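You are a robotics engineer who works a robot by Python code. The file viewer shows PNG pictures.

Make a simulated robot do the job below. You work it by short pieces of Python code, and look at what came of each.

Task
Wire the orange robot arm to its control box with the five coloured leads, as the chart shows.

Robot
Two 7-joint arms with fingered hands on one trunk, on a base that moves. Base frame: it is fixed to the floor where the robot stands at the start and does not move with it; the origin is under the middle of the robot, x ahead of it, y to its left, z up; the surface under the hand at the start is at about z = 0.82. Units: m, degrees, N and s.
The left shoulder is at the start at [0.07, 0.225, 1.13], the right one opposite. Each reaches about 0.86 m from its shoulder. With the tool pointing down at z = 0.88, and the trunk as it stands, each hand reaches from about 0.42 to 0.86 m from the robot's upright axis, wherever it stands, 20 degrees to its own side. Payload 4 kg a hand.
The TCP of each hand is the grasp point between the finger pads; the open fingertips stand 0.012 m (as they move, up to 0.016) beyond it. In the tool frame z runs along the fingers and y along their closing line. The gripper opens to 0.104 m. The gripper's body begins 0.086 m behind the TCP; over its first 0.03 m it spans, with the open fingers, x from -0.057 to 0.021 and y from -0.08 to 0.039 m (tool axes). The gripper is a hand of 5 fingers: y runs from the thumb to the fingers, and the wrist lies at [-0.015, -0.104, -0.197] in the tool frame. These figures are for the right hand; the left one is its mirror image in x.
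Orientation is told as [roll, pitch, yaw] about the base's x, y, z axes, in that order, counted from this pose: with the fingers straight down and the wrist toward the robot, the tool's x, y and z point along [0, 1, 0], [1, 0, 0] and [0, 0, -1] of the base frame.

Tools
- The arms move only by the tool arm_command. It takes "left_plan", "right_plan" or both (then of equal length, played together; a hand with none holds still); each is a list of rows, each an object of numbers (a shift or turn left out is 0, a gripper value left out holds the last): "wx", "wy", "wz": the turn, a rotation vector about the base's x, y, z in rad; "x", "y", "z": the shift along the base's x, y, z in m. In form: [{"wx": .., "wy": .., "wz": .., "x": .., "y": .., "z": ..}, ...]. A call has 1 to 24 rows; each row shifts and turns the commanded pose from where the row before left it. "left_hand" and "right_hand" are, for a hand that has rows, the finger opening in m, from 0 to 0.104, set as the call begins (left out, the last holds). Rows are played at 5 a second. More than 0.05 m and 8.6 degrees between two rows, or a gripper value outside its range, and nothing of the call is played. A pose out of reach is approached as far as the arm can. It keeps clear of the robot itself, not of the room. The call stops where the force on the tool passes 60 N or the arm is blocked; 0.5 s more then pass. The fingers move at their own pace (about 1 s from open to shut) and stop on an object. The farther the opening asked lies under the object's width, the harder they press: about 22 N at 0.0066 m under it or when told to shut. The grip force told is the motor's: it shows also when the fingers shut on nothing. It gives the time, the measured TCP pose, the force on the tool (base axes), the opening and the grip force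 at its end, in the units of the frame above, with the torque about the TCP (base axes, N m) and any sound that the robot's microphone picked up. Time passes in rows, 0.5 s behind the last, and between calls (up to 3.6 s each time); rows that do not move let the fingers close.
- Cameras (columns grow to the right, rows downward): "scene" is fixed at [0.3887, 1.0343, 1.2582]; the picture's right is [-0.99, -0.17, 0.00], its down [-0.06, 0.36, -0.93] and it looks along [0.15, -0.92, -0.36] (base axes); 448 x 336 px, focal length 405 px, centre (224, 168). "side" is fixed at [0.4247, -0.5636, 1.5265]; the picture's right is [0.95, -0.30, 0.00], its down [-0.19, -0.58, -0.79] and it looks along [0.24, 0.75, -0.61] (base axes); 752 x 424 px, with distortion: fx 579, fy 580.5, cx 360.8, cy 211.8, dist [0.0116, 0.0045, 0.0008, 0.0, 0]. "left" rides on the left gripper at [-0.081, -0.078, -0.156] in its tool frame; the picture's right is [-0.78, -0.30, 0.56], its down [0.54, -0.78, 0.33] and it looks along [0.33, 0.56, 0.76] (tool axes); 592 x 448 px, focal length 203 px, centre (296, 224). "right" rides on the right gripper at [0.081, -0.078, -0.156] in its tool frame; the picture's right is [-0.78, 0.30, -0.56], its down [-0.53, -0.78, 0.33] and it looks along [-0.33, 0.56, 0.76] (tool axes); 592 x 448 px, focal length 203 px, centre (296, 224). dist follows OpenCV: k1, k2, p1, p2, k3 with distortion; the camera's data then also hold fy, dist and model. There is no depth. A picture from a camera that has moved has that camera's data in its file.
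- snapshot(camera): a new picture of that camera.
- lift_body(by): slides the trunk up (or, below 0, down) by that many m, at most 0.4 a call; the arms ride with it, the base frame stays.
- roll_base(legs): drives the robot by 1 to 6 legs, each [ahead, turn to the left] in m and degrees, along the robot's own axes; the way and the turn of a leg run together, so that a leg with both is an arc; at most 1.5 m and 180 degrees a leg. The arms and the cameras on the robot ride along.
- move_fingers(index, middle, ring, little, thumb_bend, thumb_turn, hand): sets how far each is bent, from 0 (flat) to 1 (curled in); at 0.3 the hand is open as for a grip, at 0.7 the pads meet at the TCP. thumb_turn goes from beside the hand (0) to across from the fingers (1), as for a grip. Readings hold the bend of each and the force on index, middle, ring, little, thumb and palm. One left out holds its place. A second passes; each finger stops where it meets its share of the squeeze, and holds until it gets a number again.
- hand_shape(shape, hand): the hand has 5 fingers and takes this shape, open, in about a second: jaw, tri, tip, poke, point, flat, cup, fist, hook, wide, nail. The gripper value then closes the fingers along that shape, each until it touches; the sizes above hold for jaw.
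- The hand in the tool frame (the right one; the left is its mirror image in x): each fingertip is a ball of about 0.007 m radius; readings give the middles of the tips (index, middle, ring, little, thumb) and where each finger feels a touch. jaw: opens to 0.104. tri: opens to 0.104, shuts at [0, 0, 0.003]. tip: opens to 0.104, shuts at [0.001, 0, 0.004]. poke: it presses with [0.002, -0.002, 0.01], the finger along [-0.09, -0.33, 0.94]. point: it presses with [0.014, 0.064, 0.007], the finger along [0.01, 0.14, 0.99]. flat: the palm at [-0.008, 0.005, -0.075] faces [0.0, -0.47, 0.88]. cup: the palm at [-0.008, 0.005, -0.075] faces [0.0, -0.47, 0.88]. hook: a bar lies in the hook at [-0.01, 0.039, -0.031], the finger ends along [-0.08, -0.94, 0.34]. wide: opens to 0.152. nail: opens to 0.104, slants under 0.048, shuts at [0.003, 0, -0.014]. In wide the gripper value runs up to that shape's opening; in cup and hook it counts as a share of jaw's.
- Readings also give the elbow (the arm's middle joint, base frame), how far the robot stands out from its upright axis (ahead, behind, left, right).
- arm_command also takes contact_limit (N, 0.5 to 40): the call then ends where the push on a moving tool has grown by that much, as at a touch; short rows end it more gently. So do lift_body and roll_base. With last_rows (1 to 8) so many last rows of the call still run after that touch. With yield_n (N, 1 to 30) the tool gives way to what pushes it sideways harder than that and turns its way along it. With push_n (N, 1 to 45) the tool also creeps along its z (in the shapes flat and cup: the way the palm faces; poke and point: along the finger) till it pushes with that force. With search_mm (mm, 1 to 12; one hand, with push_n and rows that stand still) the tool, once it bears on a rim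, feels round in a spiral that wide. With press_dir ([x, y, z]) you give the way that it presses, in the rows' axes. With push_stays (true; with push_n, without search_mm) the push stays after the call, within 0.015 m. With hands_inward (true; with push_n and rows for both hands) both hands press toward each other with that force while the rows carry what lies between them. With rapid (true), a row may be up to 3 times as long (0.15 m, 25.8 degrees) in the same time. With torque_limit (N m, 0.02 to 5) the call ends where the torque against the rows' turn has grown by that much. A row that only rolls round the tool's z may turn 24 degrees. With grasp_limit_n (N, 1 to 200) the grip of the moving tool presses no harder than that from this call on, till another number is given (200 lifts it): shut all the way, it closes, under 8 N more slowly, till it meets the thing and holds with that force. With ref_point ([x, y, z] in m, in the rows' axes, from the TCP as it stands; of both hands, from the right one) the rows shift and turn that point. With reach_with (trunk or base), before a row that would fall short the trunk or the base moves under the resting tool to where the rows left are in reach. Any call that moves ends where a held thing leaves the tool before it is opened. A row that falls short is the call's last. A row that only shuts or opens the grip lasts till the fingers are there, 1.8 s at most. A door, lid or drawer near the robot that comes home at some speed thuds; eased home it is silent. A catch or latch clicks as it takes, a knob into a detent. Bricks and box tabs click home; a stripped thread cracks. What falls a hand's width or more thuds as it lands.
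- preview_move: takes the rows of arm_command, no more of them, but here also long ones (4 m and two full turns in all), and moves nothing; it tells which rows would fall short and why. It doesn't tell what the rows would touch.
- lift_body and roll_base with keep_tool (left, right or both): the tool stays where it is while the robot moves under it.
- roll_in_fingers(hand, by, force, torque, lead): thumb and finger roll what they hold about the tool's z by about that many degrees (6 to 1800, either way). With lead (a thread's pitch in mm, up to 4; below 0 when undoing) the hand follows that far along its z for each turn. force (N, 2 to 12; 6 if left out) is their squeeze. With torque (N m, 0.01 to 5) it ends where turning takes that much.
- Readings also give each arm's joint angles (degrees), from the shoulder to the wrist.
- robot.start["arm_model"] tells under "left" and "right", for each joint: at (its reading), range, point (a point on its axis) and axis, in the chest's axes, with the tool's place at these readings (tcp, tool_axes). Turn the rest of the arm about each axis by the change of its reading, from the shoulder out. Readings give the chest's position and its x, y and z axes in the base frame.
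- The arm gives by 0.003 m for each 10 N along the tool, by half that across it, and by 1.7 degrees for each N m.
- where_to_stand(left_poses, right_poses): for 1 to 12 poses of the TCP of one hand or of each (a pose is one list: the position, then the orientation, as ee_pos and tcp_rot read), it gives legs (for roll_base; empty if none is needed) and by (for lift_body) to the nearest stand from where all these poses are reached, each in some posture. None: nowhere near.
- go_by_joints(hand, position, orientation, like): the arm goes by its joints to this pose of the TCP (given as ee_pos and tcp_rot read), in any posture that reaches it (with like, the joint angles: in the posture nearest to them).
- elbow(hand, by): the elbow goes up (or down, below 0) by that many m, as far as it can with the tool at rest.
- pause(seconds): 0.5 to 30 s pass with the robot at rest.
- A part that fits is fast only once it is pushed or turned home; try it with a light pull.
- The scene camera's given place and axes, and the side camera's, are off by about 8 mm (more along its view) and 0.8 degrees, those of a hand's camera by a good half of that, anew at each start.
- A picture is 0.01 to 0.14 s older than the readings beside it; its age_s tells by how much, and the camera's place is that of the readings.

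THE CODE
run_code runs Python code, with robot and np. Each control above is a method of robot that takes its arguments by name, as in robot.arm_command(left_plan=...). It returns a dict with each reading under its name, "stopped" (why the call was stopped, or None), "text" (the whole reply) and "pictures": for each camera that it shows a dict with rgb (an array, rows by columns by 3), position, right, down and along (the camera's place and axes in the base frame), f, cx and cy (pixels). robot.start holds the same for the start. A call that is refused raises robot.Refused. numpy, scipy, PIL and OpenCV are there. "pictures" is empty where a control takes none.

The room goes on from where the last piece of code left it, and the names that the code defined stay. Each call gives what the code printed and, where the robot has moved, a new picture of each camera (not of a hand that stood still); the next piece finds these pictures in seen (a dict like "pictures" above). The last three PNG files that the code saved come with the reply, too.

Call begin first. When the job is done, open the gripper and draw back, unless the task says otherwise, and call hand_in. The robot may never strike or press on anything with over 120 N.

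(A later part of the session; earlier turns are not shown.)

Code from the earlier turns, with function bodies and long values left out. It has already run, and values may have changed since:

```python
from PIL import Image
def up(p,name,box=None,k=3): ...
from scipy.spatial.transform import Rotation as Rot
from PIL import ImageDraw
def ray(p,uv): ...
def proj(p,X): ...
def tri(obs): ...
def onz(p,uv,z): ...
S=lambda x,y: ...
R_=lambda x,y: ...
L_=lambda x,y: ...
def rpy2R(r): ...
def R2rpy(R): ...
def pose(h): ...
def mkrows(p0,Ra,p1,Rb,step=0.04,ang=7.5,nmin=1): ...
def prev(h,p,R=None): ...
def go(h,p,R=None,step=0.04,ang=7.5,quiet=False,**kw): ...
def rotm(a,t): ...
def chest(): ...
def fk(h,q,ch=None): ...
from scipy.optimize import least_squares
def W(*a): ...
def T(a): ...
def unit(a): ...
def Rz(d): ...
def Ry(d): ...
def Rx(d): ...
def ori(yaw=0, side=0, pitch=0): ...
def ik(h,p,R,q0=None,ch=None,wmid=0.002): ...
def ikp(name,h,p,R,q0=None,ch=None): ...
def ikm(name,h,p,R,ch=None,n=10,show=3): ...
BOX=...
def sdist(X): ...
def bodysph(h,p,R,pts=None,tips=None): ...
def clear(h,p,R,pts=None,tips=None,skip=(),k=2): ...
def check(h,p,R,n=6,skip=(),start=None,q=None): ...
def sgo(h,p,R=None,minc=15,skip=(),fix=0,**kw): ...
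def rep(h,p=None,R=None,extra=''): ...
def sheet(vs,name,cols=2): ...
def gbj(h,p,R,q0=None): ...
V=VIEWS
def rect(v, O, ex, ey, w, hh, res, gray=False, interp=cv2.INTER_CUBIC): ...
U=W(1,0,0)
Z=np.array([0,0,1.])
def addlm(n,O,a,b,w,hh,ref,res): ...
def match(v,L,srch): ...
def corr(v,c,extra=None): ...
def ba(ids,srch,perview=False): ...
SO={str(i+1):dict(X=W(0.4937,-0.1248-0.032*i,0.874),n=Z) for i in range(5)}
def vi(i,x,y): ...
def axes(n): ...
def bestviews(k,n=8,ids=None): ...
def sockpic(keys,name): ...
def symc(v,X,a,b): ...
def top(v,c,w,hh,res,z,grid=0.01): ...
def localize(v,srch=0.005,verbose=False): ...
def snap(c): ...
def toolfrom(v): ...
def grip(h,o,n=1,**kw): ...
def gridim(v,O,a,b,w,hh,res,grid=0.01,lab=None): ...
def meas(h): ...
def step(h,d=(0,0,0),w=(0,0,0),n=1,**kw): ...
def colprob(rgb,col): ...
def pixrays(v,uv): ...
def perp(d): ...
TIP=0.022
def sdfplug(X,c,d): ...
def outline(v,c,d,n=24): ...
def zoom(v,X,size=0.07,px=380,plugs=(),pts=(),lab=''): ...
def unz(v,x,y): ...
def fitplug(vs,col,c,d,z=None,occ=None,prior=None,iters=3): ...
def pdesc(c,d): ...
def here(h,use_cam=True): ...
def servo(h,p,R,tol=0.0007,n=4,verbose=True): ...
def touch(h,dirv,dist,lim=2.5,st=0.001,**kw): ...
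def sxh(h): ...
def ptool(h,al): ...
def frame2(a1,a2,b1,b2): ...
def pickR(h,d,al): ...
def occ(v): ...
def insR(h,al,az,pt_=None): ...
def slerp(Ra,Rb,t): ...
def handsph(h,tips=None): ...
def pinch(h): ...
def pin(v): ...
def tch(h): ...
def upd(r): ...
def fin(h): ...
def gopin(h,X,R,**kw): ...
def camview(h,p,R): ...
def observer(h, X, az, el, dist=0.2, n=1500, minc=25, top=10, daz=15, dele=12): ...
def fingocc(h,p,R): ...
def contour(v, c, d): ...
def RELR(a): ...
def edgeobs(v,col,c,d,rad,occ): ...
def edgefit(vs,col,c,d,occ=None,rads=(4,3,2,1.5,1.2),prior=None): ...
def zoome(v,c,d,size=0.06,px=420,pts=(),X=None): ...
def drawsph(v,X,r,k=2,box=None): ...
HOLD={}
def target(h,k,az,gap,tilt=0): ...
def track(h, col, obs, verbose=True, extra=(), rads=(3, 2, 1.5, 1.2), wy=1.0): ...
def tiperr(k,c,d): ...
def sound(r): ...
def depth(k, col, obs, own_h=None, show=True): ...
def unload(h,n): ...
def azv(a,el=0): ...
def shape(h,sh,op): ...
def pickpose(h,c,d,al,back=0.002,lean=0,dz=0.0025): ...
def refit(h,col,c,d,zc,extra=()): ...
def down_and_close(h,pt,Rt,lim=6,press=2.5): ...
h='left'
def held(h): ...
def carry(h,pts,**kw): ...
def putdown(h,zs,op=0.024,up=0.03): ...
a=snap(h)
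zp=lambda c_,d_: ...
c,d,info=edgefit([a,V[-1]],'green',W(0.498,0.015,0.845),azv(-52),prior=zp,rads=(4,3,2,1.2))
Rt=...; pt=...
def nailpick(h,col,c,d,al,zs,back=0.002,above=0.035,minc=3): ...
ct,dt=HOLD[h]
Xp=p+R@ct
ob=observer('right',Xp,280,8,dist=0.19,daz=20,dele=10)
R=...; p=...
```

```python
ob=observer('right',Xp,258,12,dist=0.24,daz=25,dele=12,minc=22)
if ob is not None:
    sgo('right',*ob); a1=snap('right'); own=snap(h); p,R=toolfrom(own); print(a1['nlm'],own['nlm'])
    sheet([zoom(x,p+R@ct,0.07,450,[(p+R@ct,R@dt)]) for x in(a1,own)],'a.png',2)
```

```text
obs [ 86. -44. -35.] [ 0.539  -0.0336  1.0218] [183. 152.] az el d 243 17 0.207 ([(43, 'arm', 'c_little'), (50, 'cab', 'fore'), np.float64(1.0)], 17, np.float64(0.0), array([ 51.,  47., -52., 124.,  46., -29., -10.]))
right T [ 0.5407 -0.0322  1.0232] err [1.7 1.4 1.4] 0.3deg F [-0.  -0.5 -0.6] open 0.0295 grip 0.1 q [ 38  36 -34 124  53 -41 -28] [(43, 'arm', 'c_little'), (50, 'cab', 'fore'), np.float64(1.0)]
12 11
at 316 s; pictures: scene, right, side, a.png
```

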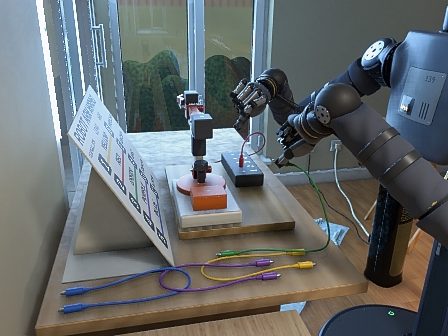

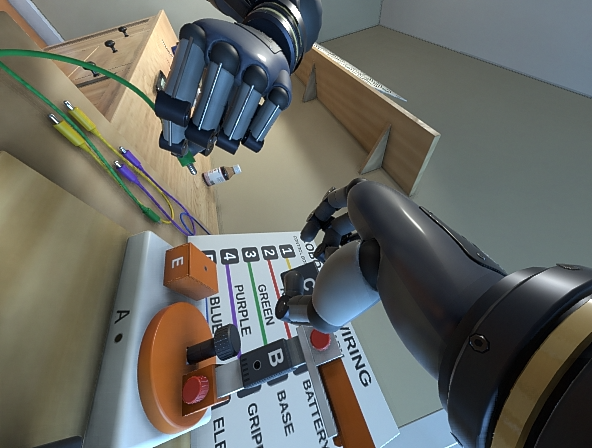

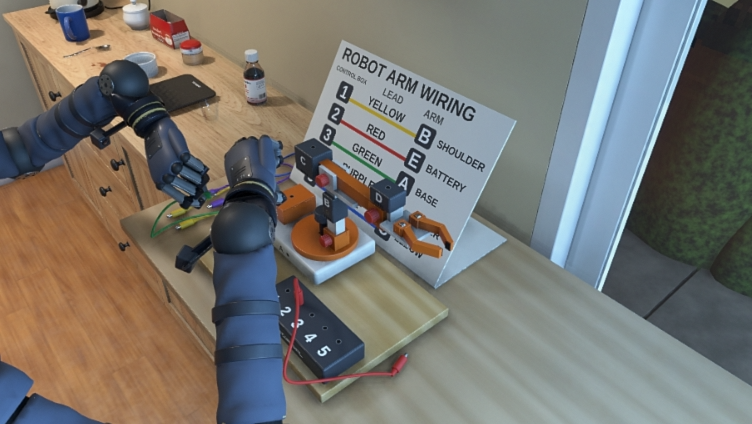

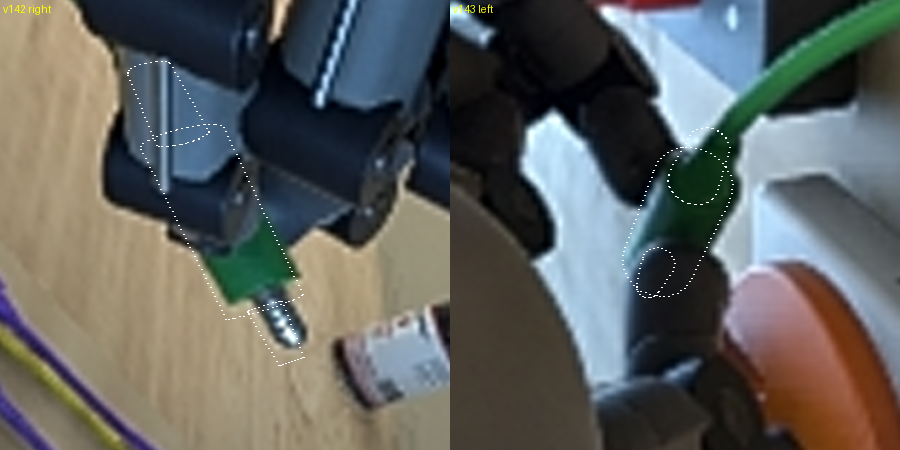

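```python
def intool(v,p,R):
    w=dict(v); w.update(position=R.T@(v['position']-p),right=R.T@v['right'],down=R.T@v['down'],along=R.T@v['along']); return w
def handocc(h):
    X,r=fingocc(h,np.zeros(3),np.eye(3)); c,rr,n=handsph(h); i=[k for k,x in enumerate(n) if x.startswith('c_')]
    return np.vstack([X,c[i]]),np.r_[r,rr[i]]
HV={'left':[],'right':[]}
def look(h,obs,extra=()):
    own=snap(h); p,R=toolfrom(own); vs=[snap(o) for o in (obs,)+tuple(extra)]
    print('lm',own['nlm'],[v['nlm'] for v in vs]); HV[h]+=[intool(v,p,R) for v in vs]; return intool(own,p,R)
def holdfit(h,col,own=None,rads=(5,4,3,2,1.5,1.2),sig=0.003,vs=None,name='a.png'):
    ct,dt=HOLD[h]; vs=list(HV[h] if vs is None else vs)+([own] if own is not None else [])
    pr=lambda cc,dd:np.r_[(cc-ct)/sig*0.35,(dd-dt)/(sig*40)*0.35]
    c,d,info=edgefit(vs,col,ct,dt,handocc(h),rads=rads,prior=pr)
    print('hold',(c*1000).round(1),d.round(3),'alpha %.1f'%np.degrees(np.arctan2(d[0]*sxh(h),d[2])),'tip moved',((c+d*TIP-ct-dt*TIP)*1000).round(1),info); HOLD[h]=(c,d)
    sheet([zoome(v,c,d,0.06,400) for v in vs],name,min(3,len(vs)))
HV[h]=[intool(a1,p,R)]
p,R=pose(h)
ok=carry(h,[(W(0.46,0.07,0.985),Rz(-38)@R)],minc=10)
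own=look(h,'right',('side',)); holdfit(h,'green',own)
```

```text
left T [0.4628 0.0579 0.9753] err [ 0.1 -0.6 -0.6] 0.4deg F [ 0.  -0.2  0.1] open 0.0049 grip 9.4 q [  55   29  -37   96  112 -101 -114] [(63, 'other', 'c_little'), (118, 'E', 'thumb'), np.float64(0.17)]
t 318.3 left open 0.0049 grip 9.4 ff [7.7, 0.1, 0.1, 0.1, 7.2, 0.0] tips [[-3.4, 7.9, -13.1], [-3.5, -13.0, -15.0]] F [ 0.  -0.2  0.1] touch [[-2.1, 3.1, -8.9], None, None, None, [-3.5, -8.0, -10.6]]
lm 2 [12, 21]
hold [-6.2 -2.4 -9.9] [ 0.8   -0.066  0.596] alpha -53.3 tip moved [-1.1 -2.5 -2.6] n [31, 39, 45, 25] med 0.21 tipsd 0.38mm angsd 0.8 bias [ 0.07  0.01 -0.14 -0.05]
at 318 s; pictures: scene, left, side, a.png
```

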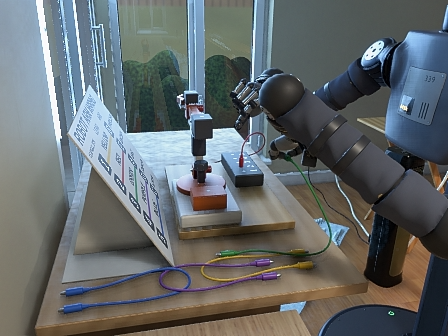

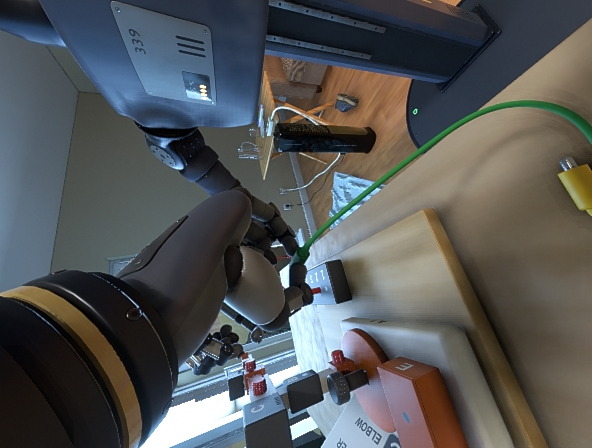

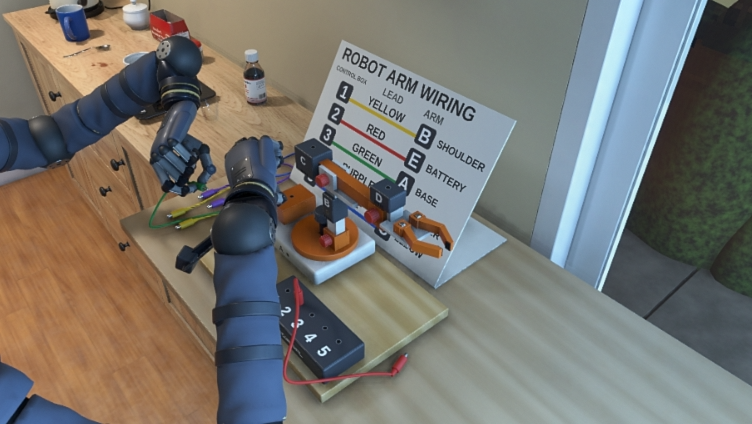

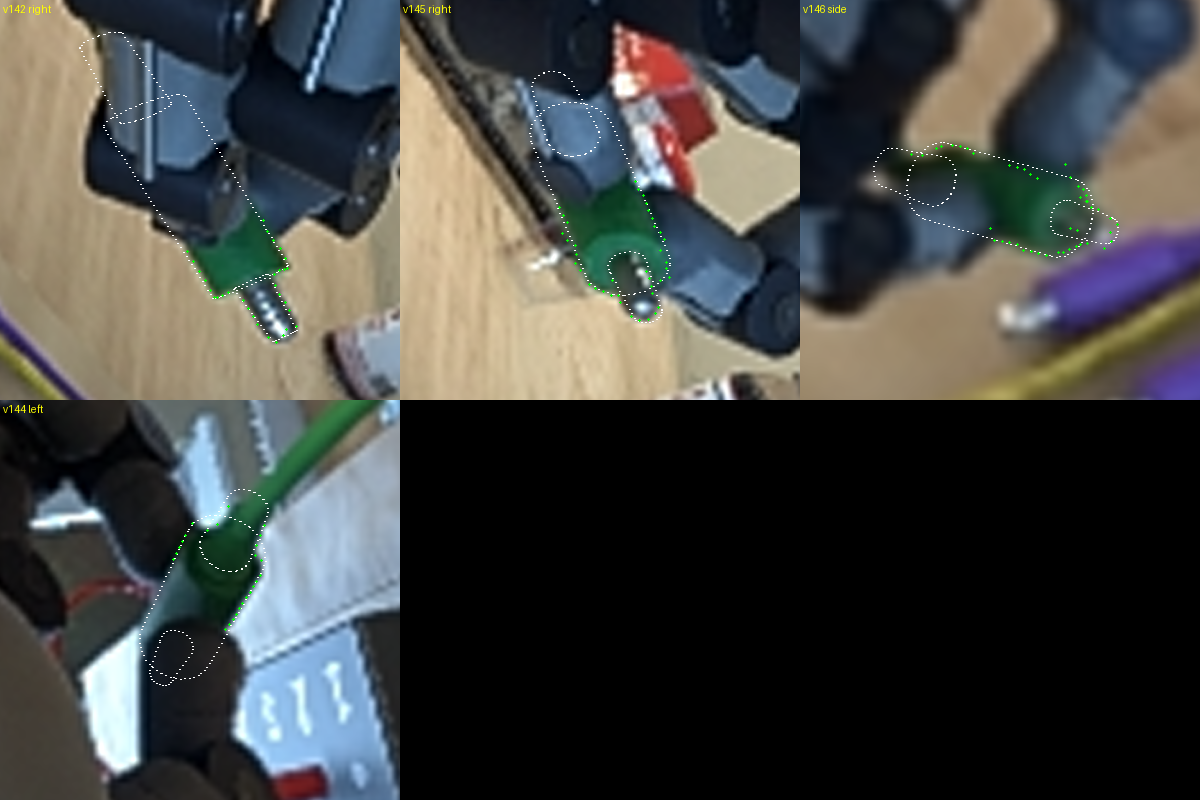

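```python
def bright(im,g=0.55): return Image.fromarray((255*(np.array(im)/255.)**g).astype(np.uint8))
p,R=pose(h)
ok=carry(h,[(W(0.46,0.07,0.97),Rz(62)@R)],minc=10)
own2=look(h,'right',('scene',)); HV[h].pop()
ct,dt=HOLD[h]
sheet([bright(zoom(own,ct,0.04,500,[(ct,dt)])),bright(zoom(own2,ct,0.04,500,[(ct,dt)])),bright(zoom(own2,ct,0.04,500)),zoom(HV[h][-1],ct,0.06,500,[(ct,dt)])],'a.png',2)
```

```text
left T [0.4711 0.0658 0.9626] err [-0.3 -1.1  1.8] 0.3deg F [-1.3  0.3 -0.9] open 0.0047 grip 8.9 q [ 43  40 -36 131  64 -71 -49] [(63, 'other', 'c_little'), (127, 'board', 'index'), np.float64(0.83)]
t 321.3 left open 0.0047 grip 8.9 ff [7.5, 0.0, 0.0, 0.0, 7.6, 0.1] tips [[-5.3, 7.0, -13.8], [-1.7, -13.4, -13.8]] F [-1.3  0.3 -0.9] touch [[0.1, 1.8, -7.9], None, None, None, [-0.5, -8.9, -7.2]]
Traceback (most recent call last):
  File "code61", line 5, in <module>
    own2=look(h,'right',('scene',)); HV[h].pop()
  File "code60", line 10, in look
    print('lm',own['nlm'],[v['nlm'] for v in vs]); HV[h]+=[intool(v,p,R) for v in vs]; return intool(own,p,R)
                           ~^^^^^^^
KeyError: 'nlm'
at 322 s; pictures: scene, left, side
```

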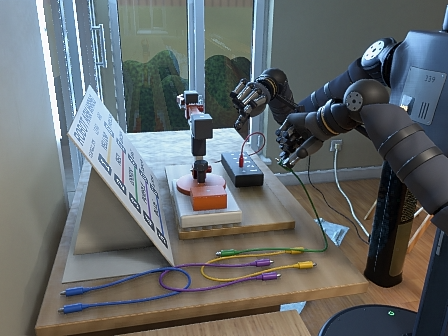

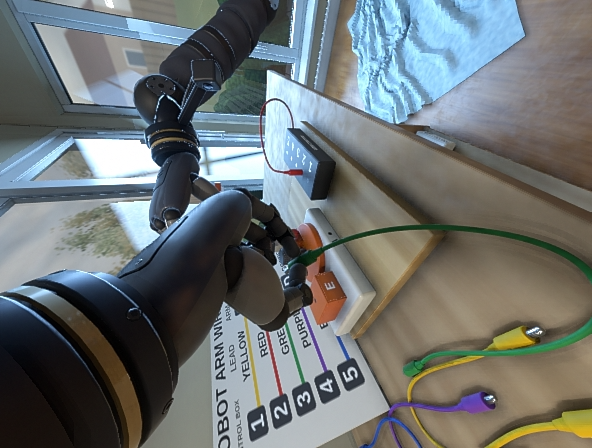

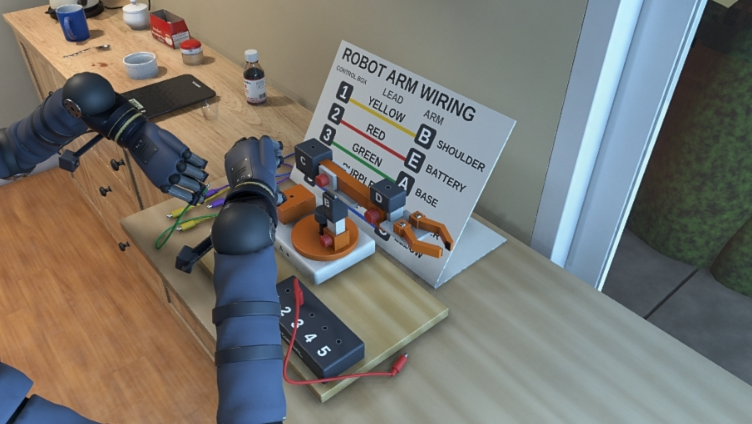

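```python
HV[h]=[]
own2=look(h,'right',('side',))
ct,dt=HOLD[h]
sheet([bright(zoom(own,ct,0.04,450,[(ct,dt)])),bright(zoom(own2,ct,0.04,450,[(ct,dt)])),bright(zoom(own2,ct,0.04,450)),zoom(HV[h][0],ct,0.06,450,[(ct,dt)]),zoom(HV[h][1],ct,0.06,450,[(ct,dt)])],'a.png',3)
```

```text
lm 10 [12, 21]
at 322 s; pictures: a.png
```

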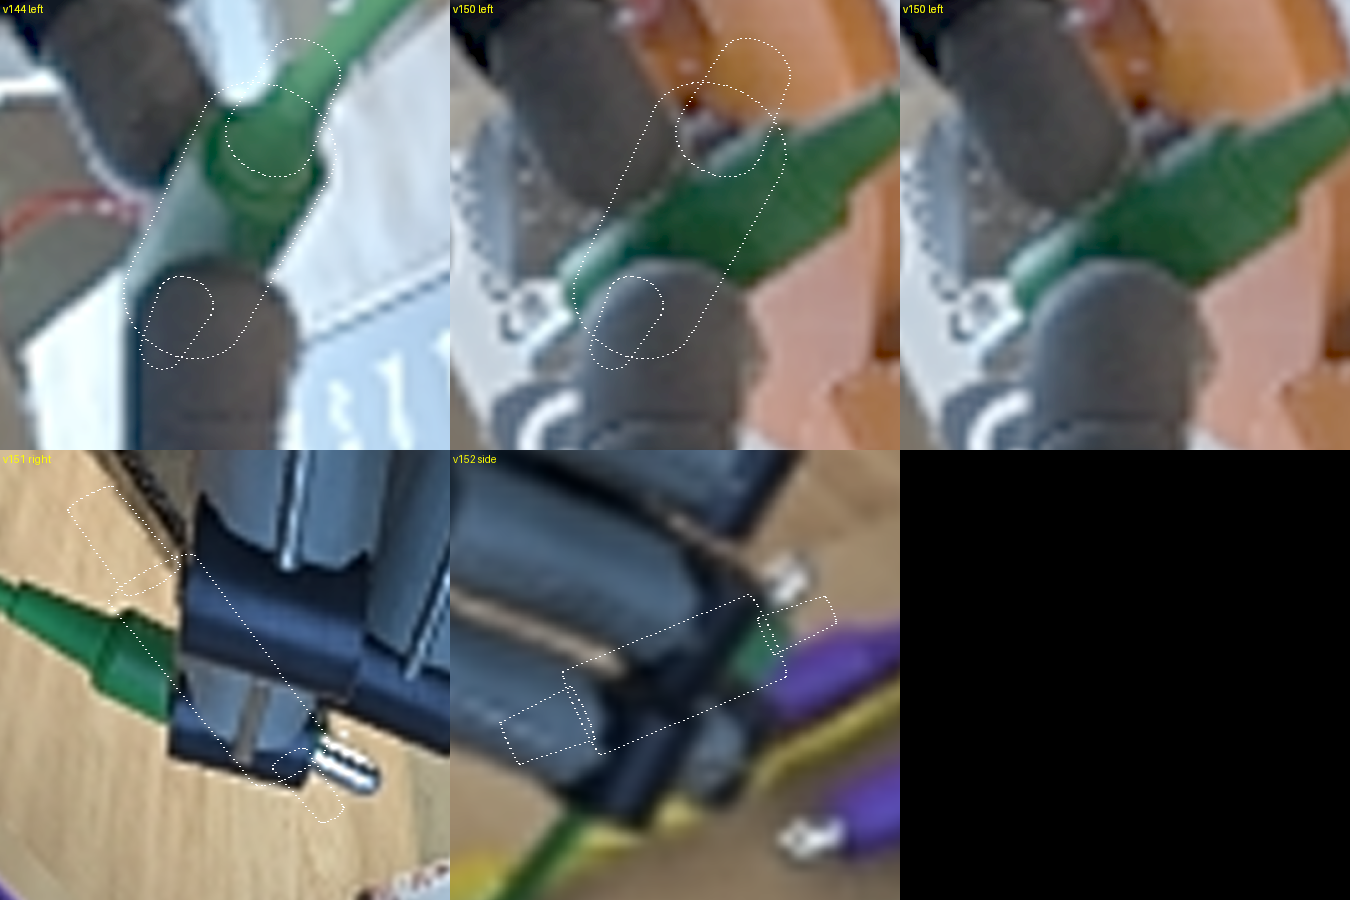

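```python
HOLD[h]=(np.array([-0.003,-0.003,-0.0065]),ptool(h,-82))
holdfit(h,'green',own2)
sgo('right',W(0.47,-0.22,1.08),ori(55,-10,-25),minc=15)
ct,dt=HOLD[h]
Rp=frame2(dt,np.array([0,0,1.]),azv(-25),-Z)
ok=carry(h,[(W(0.485,0.03,0.90),slerp(pose(h)[1],Rp,0.7)),(W(0.49,-0.005,0.86),Rp)],minc=3)
X=putdown(h,0.839,up=0.035)
a=snap(h); b=snap('side')
sheet([top(a,(0.48,0.04),0.3,0.24,0.0005,0.845,0.02),top(b,(0.48,0.04),0.3,0.24,0.0005,0.845,0.02)],'b.png',2)
```

```text
hold [-5.9 -2.9 -5.4] [0.997 0.018 0.077] alpha -85.6 tip moved [-2.7  0.5 -0.3] n [30, 19, 34] med 0.17 tipsd 0.61mm angsd 1.2 bias [-0.25 -0.35 -0.18]
right T [ 0.4689 -0.2207  1.0807] err [-1.1 -0.7  0.7] 0.1deg F [0.9 0.5 0.5] open 0.0295 grip 0.0 q [ 37  65  -8 127  91 -64  -9] [(54, 'arm', 'tip_index'), (57, 'cab', 'fore'), np.float64(0.17)]
left T [0.4917 0.0282 0.884 ] err [ 0.8  0.9 -2.5] 0.5deg F [ 0.9 -0.5 -1.2] open 0.0033 grip 8.7 q [ 52  27 -47 103  79 -84 -56] [(56, 'board', 'index'), (59, 'base', 'thumb'), np.float64(1.0)]
left T [ 0.492  -0.0055  0.8482] err [-1.1  1.6  2.7] 0.4deg F [ 0.3  0.1 -0.3] open 0.0036 grip 8.6 q [ 54  18 -51  88  83 -88 -59] [(17, 'board', 'index'), (25, 'base', 'c_little'), np.float64(1.0)]
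t 328.1 left open 0.0036 grip 8.6 ff [7.3, 0.0, 0.1, 0.0, 7.4, 0.0] tips [[-4.2, 7.8, -13.0], [-2.4, -11.6, -15.1]] F [ 0.3  0.1 -0.3] touch [[0.8, 3.1, -6.8], None, None, None, [0.1, -7.4, -6.7]]
STOPPED: stopped in row 3 (left hand): the force on the tool changed by as much as was asked; the commanded pose now lies on the row's line, as far along as th
t 330.2 left open 0.0044 grip 19.5 ff [16.1, 0.0, 0.1, 0.0, 16.5, 0.0] tips [[-4.2, 7.8, -13.0], [-2.4, -11.6, -15.1]] F [0.1 1.  1.1] touch [[0.2, 3.1, -8.0], None, None, None, [-0.6, -8.2, -8.0]]
at 333 s; pictures: scene, right, left, side, a.png, b.png
```

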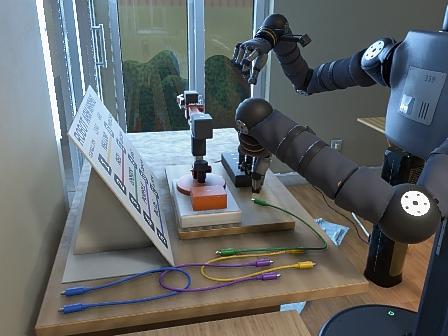

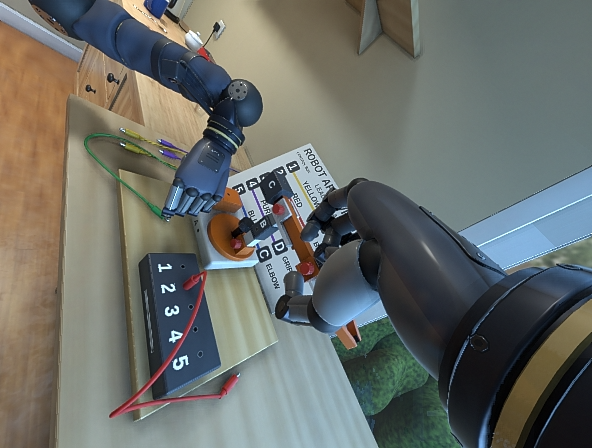

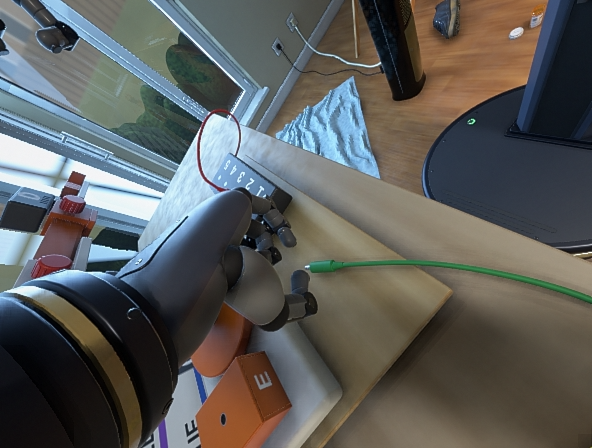

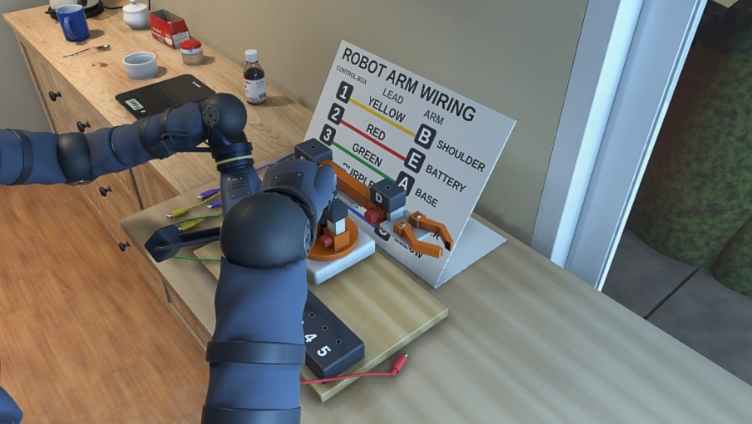

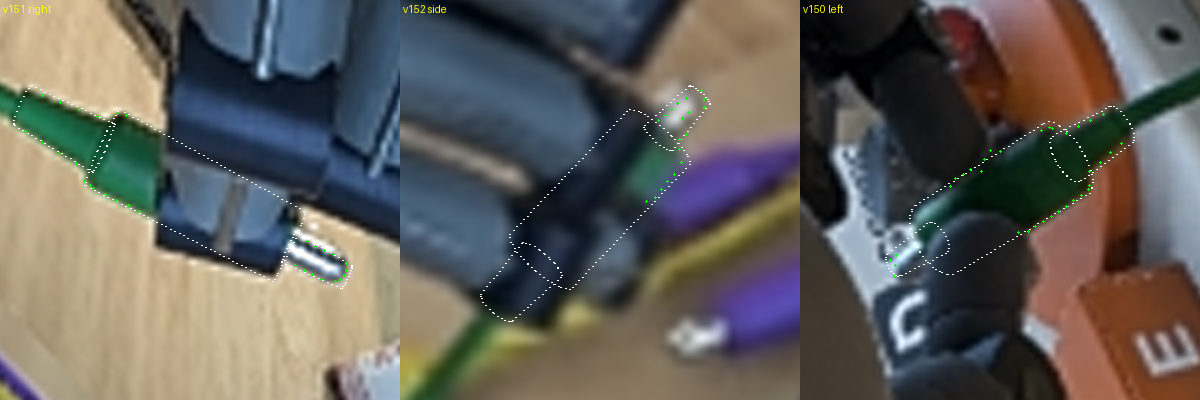

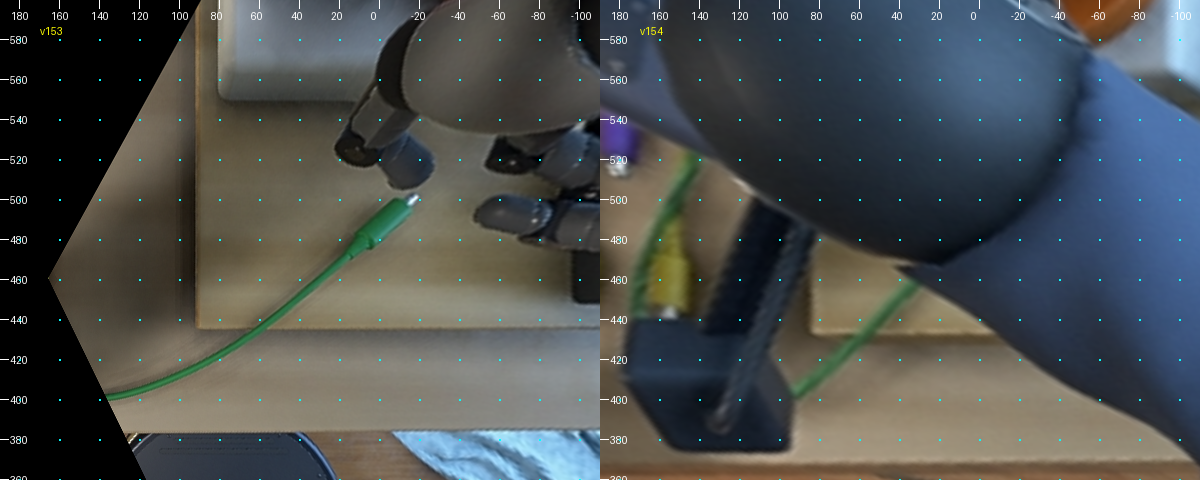

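```python
sgo('right',W(0.47,-0.42,1.06),ori(25,20,-10),minc=15)
zp=lambda c_,d_:np.r_[(c_[2]-0.845)/0.0003,d_[2]/0.03]
c,d,info=edgefit([a],'green',W(0.489,-0.004,0.845),azv(-48),prior=zp,rads=(4,3,2,1.2)); print(pdesc(c,d),info)
def nailpick(h,col,c,d,al,zs,back=0.002,above=0.035,minc=3,lims=(13,20,27)):
    pt,Rt=pickpose(h,c,d,al,back)
    sgo(h,pt+Z*above,Rt,minc=minc,skip=('tip',))
    sgo(h,pt+Z*0.016,Rt,minc=minc,skip=('tip',),step=0.01)
    c,d,a=refit(h,col,c,d,zs+0.006,extra=[snap('side')])
    pt,Rt=pickpose(h,c,d,al,back)
    b=down_and_close(h,pt,Rt,lim=6,press=3)
    p,R=toolfrom(b); HOLD[h]=(R.T@(c-p),R.T@d); HV[h]=[]
    r=step(h,Z*0.007,n=3); fin(h)
    for g in lims:
        if held(h): step(h,(0,0,0),n=3,grasp_limit_n=g)
    fin(h)
    e=snap(h); p,R=toolfrom(e); ct,dt=HOLD[h]; print('hold',(ct*1000).round(1),dt.round(3))
    sheet([bright(x,0.7) for x in(zoome(a,c,d,0.06,400),zoom(b,c,0.06,400,[(c,d)]),zoom(e,p+R@ct,0.06,400,[(p+R@ct,R@dt)]))],'a.png',3)
grip(h,0.023,1,grasp_limit_n=6)
nailpick(h,'green',c,d,-55,0.839,above=0.035)
```

```text
right T [ 0.4705 -0.4163  1.0604] err [0.5 3.7 0.4] 0.4deg F [0.4 0.  0.1] open 0.0295 grip 0.0 q [ 20  77   9  96 111 -79 -10] [(98, 'grip', 'index'), (127, 'cab', 'tip_thumb'), np.float64(0.67)]
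c [ 0.4881 -0.0014  0.845 ] d [ 0.671 -0.742 -0.005] az -47.9 el -0.3 n [65] med 0.18 tipsd 0.45mm angsd 0.9 bias [-0.04]
left T [ 0.4929 -0.0088  0.8734] err [-0.4 -0.6  1.5] 0.3deg F [ 0.3 -0.8 -0.5] open 0.0232 grip 0.0 q [ 46  24 -44  98  88 -80 -95] [(31, 'base', 'thumb'), (38, 'board', 'index'), np.float64(1.0)]
left T [ 0.4946 -0.0084  0.8518] err [ 1.3 -0.2 -1.1] 0.3deg F [0.7 0.6 0.4] open 0.0232 grip 0.0 q [ 45  24 -45  97  87 -79 -98] [(19, 'board', 'index'), (24, 'base', 'thumb'), np.float64(1.0)]
refit c [ 0.4881 -0.0005  0.8449] d [ 0.696 -0.718 -0.012] az -45.9 el -0.7 moved [ 0.   1.  -0.1] n [51, 35] med 0.22 tipsd 0.42mm angsd 1.3 bias [-0.62 -0.05] lm 2
servo left left over mm [ 0.2 -1.1  1.5] deg 0.4 lm 2
STOPPED: stopped in row 6 (left hand): the force on the tool changed by as much as was asked; the commanded pose now lies on the row's line, as far along as th
t 340.8 left open 0.0227 grip 0.0 ff [0.8, 0.0, 0.1, 0.1, 0.2, 0.0] tips [[-2.3, 19.0, -13.8], [-2.2, -18.2, -14.5]] F [0.5 0.9 0.4] touch [[-5.2, 14.1, -5.8], None, None, None, None]
pinch z over target mm [ 0.1 -0.2  1.6]
t 342.7 left open 0.007 grip 6.0 ff [7.4, 0.1, 0.0, 0.2, 4.9, 0.0] tips [[-4.5, 9.2, -13.8], [-3.0, -12.7, -15.4]] F [-1.4 -1.   3.6] touch [[-4.3, 3.5, -10.3], None, None, None, [-3.6, -7.3, -12.9]]
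t 343.7 left open 0.0069 grip 3.4 ff [2.7, 0.0, 0.0, 0.0, 2.8, 0.0] tips [[-2.1, 9.9, -13.8], [-3.0, -12.7, -15.4]] F [-0.1  0.4 -0.3] touch [[-2.9, 3.7, -12.7], None, None, None, [-3.7, -6.6, -13.9]]
t 345.9 left open 0.0049 grip 9.7 ff [9.6, 0.1, 0.0, 0.0, 9.5, 0.0] tips [[-4.1, 8.7, -12.4], [-2.2, -13.4, -15.3]] F [-0.2  0.2  0. ] touch [[-0.4, 3.2, -8.2], None, None, None, [-1.8, -8.3, -10.3]]
hold [-3.3 -1.2 -9.5] [0.815 0.003 0.58 ]
at 346 s; pictures: scene, right, left, side, a.png
```

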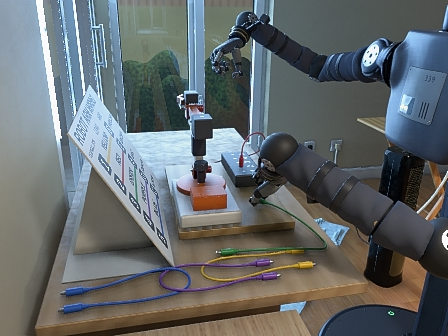

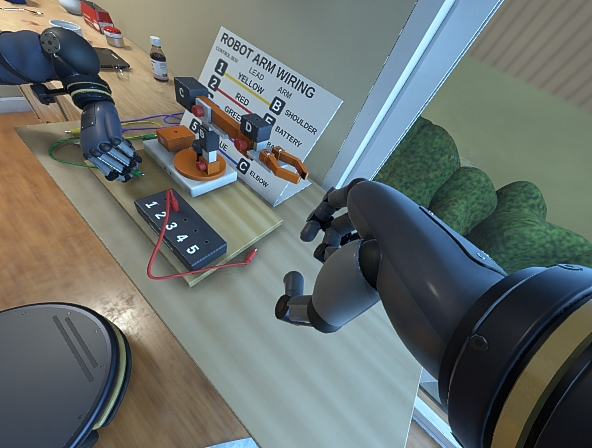

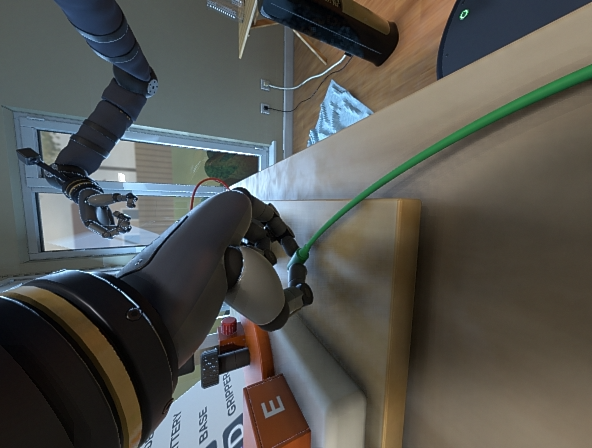

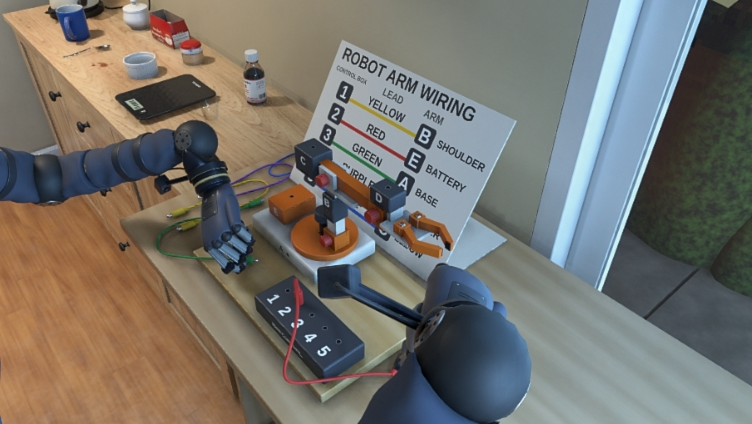

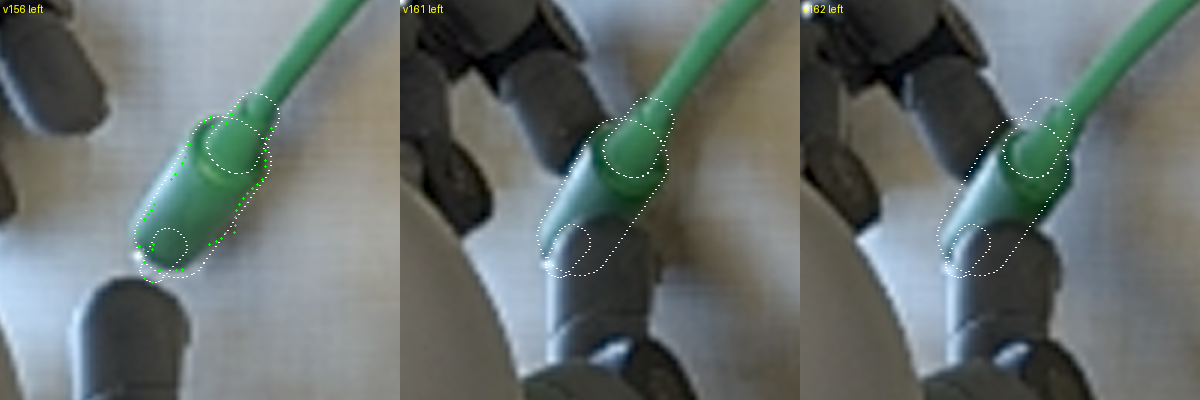

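```python
own=look(h,'right',('side',)); holdfit(h,'green',own,name='b.png')
def htarget(h,k,gap,roll=0):
    ct,dt=HOLD[h]; Rr=Rot.from_rotvec(U*np.radians(roll)).as_matrix()@frame2(dt,np.array([0,0,1.]),U,-Z)
    return SO[k]['X']+SO[k]['n']*gap-Rr@(ct+dt*TIP),Rr
pp,RR=htarget(h,'A',0.014); print(clear(h,*htarget(h,'A',-0.009),skip=('tip',),k=4))
sgo(h,pp,RR,step=0.008,ang=3,minc=3,skip=('tip',)); fin(h)
HV[h]=[]; own=look(h,'right',('side',)); ct,dt=HOLD[h]
sheet([bright(zoom(x,ct,0.06,400,[(ct,dt)]),0.7) for x in HV[h]+[own]],'a.png',3)
```

```text
lm 3 [18, 22]
hold [-0.5 -3.4 -9.9] [0.795 0.096 0.599] alpha -53.0 tip moved [ 2.3 -0.1  0. ] n [40, 29, 8] med 0.13 tipsd 2.62mm angsd 4.0 bias [-0.42 -0.7   0.48]
[(6, 'turn', 'c_ring'), (8, 'cbox', 'index'), (10, 'base', 'index'), (15, 'board', 'thumb')]
left T [ 0.5191 -0.0414  0.8507] err [-1.3  0.7  2.6] 0.4deg F [ 0.8 -0.2 -0.1] open 0.0048 grip 9.8 q [ 32  15 -46 113  28 -68 -37] [(8, 'cbox', 'index'), (15, 'board', 'thumb'), np.float64(1.0)]
t 349.8 left open 0.0048 grip 9.8 ff [9.3, 0.0, 0.0, 0.0, 9.1, 0.0] tips [[-3.9, 7.8, -14.0], [-2.7, -13.2, -14.9]] F [ 0.8 -0.2 -0.1] touch [[-0.1, 3.1, -8.3], None, None, None, [-0.6, -7.8, -10.2]]
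lm 3 [18, 22]
at 350 s; pictures: scene, left, side, b.png, a.png
```

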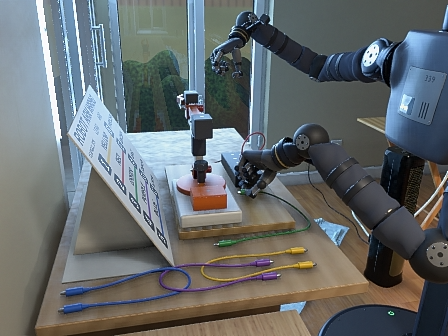

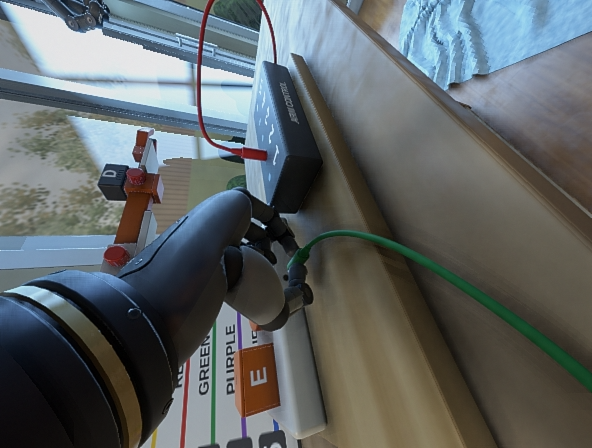

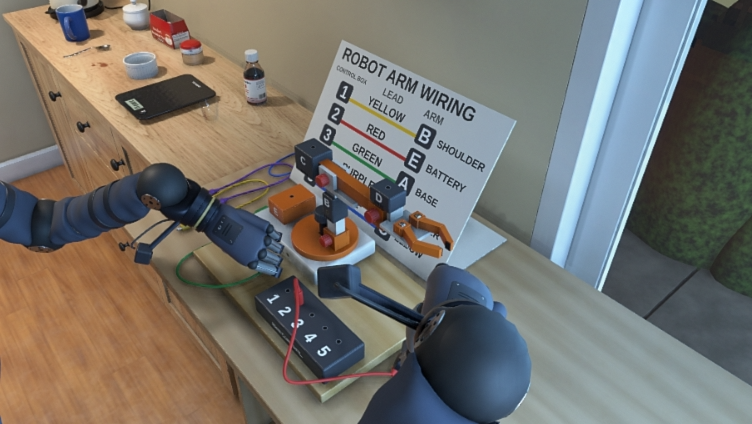

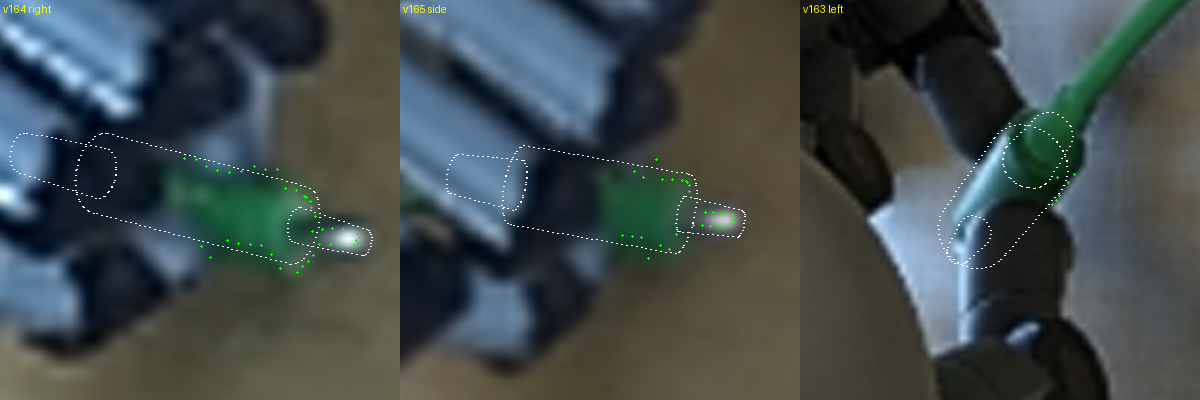

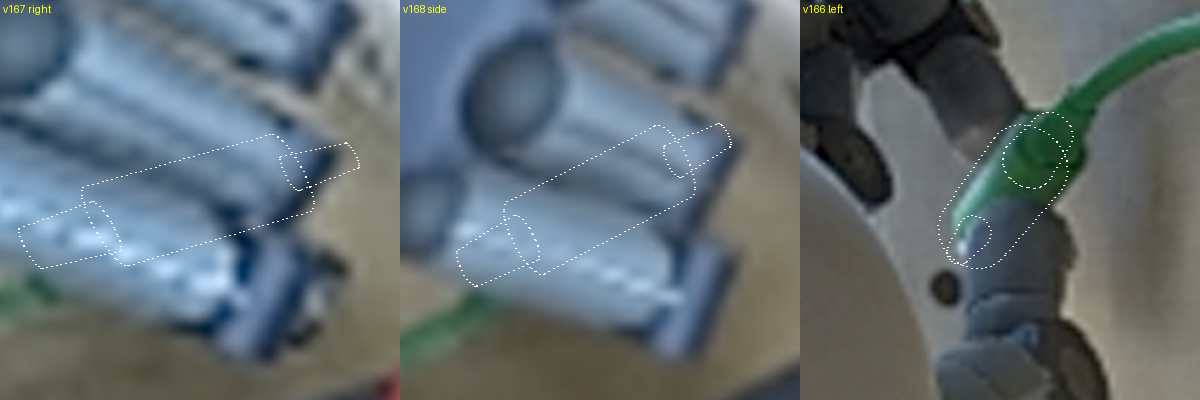

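```python
def zoomg(v,X,size,px,plugs=(),g=0.7,pts=()):
    im=bright(zoom(v,X,size,px,plugs,pts),g); dr=ImageDraw.Draw(im)
    for t in range(0,px,50):
        dr.line([(t,px-8),(t,px)],fill=(255,255,0)); dr.text((t+2,px-20),str(t),fill=(255,255,0)); dr.line([(0,t),(8,t)],fill=(255,255,0))
        if t: dr.text((10,t-5),str(t),fill=(255,255,0))
    return im
o1=intool(V[163],*toolfrom(V[163])); e1=intool(V[164],*toolfrom(V[163])); e2=intool(V[165],*toolfrom(V[163]))
sheet([zoomg(x,ct,0.05,600) for x in(o1,own,e1,e2)],'a.png',2)
```

```text
at 350 s; pictures: a.png
```

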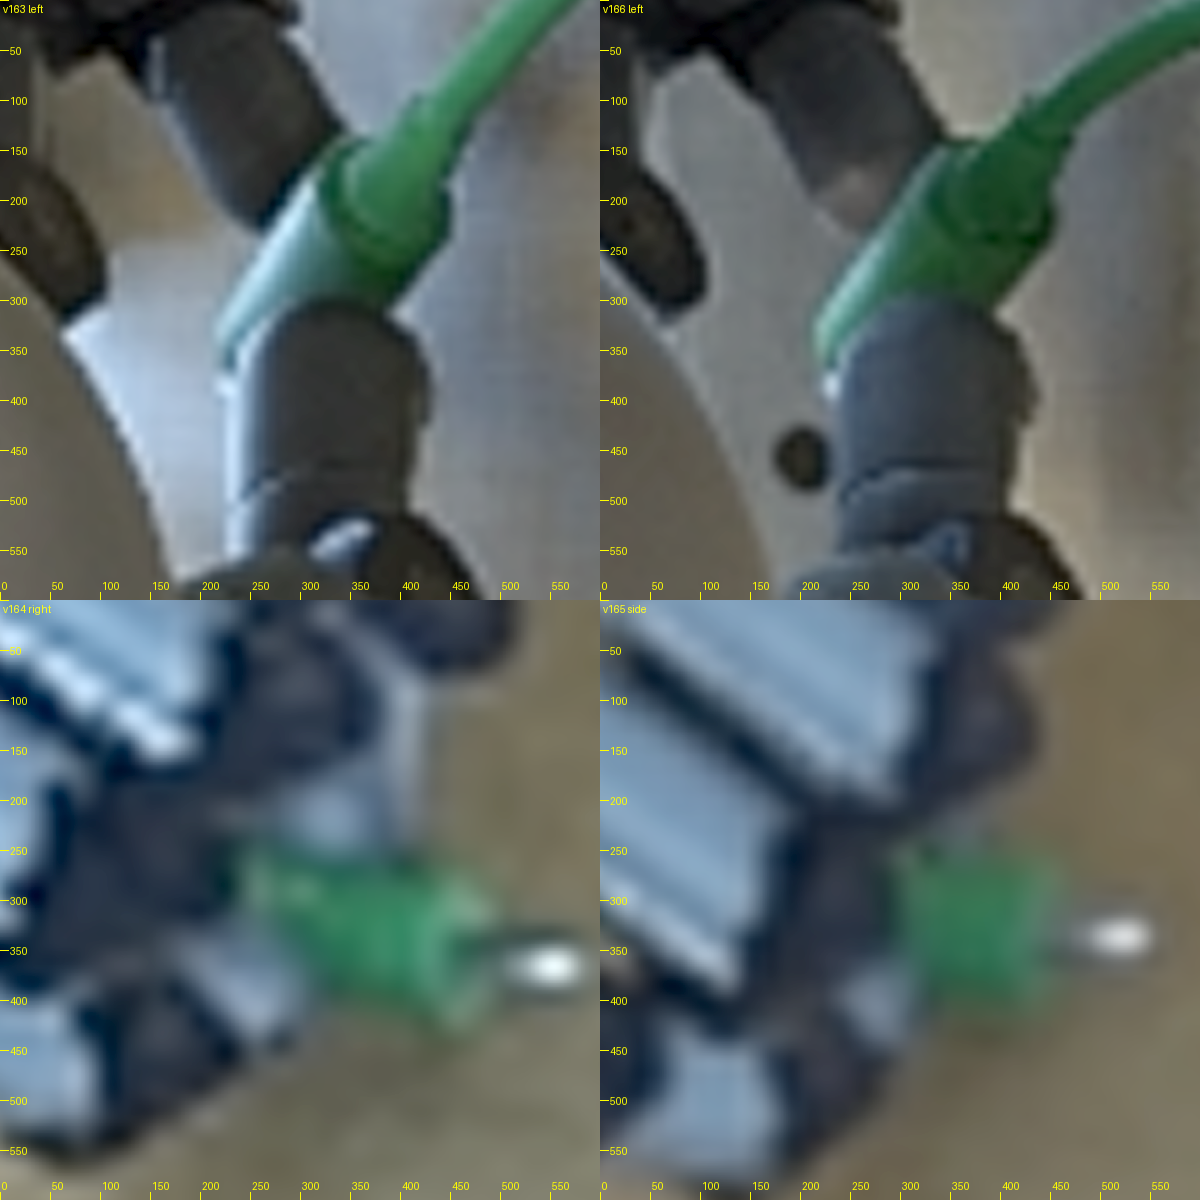

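```python
AX=dict(end=-0.0235,rear=-0.013,front=0.013,ball=0.0196)
def pointfit(h,picks,sig=0.004,yp=None):
    ct,dt=HOLD[h]; a_,b_=perp(dt); ob=[(unz(v,x,y),AX[k],w) for v,k,x,y,w in picks]
    def un(x): return ct+x[:3],unit(dt+a_*x[3]*50+b_*x[4]*50)
    def res(x):
        c,d=un(x); o=[(proj(v,c+d*a)-uv)*w for (v,uv),a,w in ob]; o.append(x/sig*0.3)
        if yp is not None: o.append([(c[1]-yp)/0.001*0.3,d[1]/0.05*0.3])
        return np.concatenate(o)
    r=least_squares(res,np.zeros(5),x_scale=0.001); c,d=un(r.x); HOLD[h]=(c,d)
    print('hold',(c*1000).round(1),d.round(3),'alpha %.1f'%np.degrees(np.arctan2(d[0]*sxh(h),d[2])),'tip',((c+d*TIP)*1000).round(1),'res',r.fun[:2*len(ob)].round(1))
pointfit(h,[(o1,'rear',384,205,1),(o1,'end',438,122,0.7),(o1,'front',282,345,0.6),(o1,'ball',245,395,0.4),(e1,'front',455,345,1),(e1,'ball',552,368,1),(e2,'front',432,333,1),(e2,'ball',525,338,1)],yp=-0.0025)
c_,d_=HOLD[h]
sheet([zoomg(x,ct,0.05,450,[(c_,d_)]) for x in(o1,own,e1,e2)],'a.png',2)
```

```text
hold [-2.9 -2.6 -8.6] [ 0.836 -0.002  0.548] alpha -56.8 tip [15.5 -2.7  3.5] res [ 0.1 -0.4 -0.1  0.4 -0.3  0.6  0.3 -0.2  0.2  0.3 -0.3 -0.1  0.4  0.1 -0.4  0. ]
at 350 s; pictures: a.png
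```

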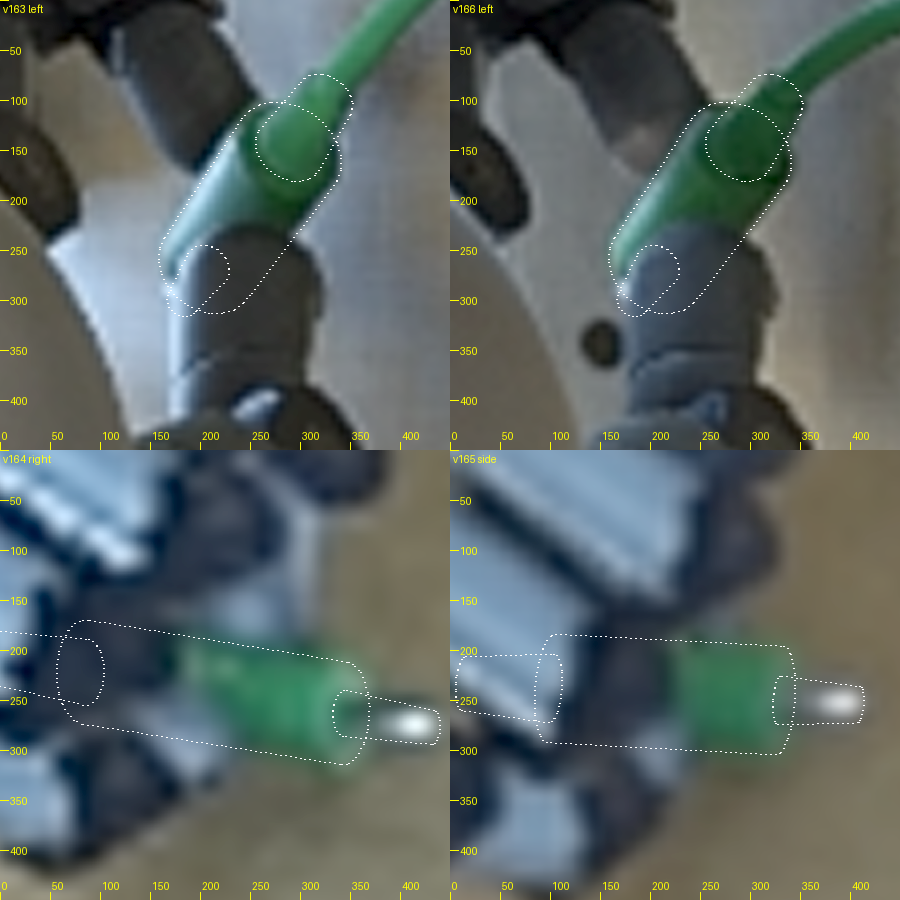

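```python
pp,RR=htarget(h,'A',0.010); servo(h,pp,RR,tol=0.0006)
v=V[-1]; p,R=toolfrom(v); ct,dt=HOLD[h]; tiperr('A',p+R@ct,R@dt)
im1=zoomg(v,p+R@ct,0.05,500,[(p+R@ct,R@dt)],pts=[SO['A']['X']])
pp,RR=htarget(h,'A',0.004); servo(h,pp,RR,tol=0.0006)
v=V[-1]; p,R=toolfrom(v); tiperr('A',p+R@ct,R@dt)
sheet([im1,zoomg(v,p+R@ct,0.05,500,[(p+R@ct,R@dt)],pts=[SO['A']['X']])],'a.png',2)
```

```text
servo left left over mm [-0.1  0.3  0. ] deg 0.3 lm 3
tip rel socket A [-10.3  -0.5   0.1] tilt 0.2 [1.    0.004 0.002]
servo left left over mm [-0.1  0.3 -0.2] deg 0.4 lm 2
tip rel socket A [-3.6 -0.1 -0.2] tilt 0.3 [ 1.     0.004 -0.004]
at 358 s; pictures: scene, left, side, a.png
```

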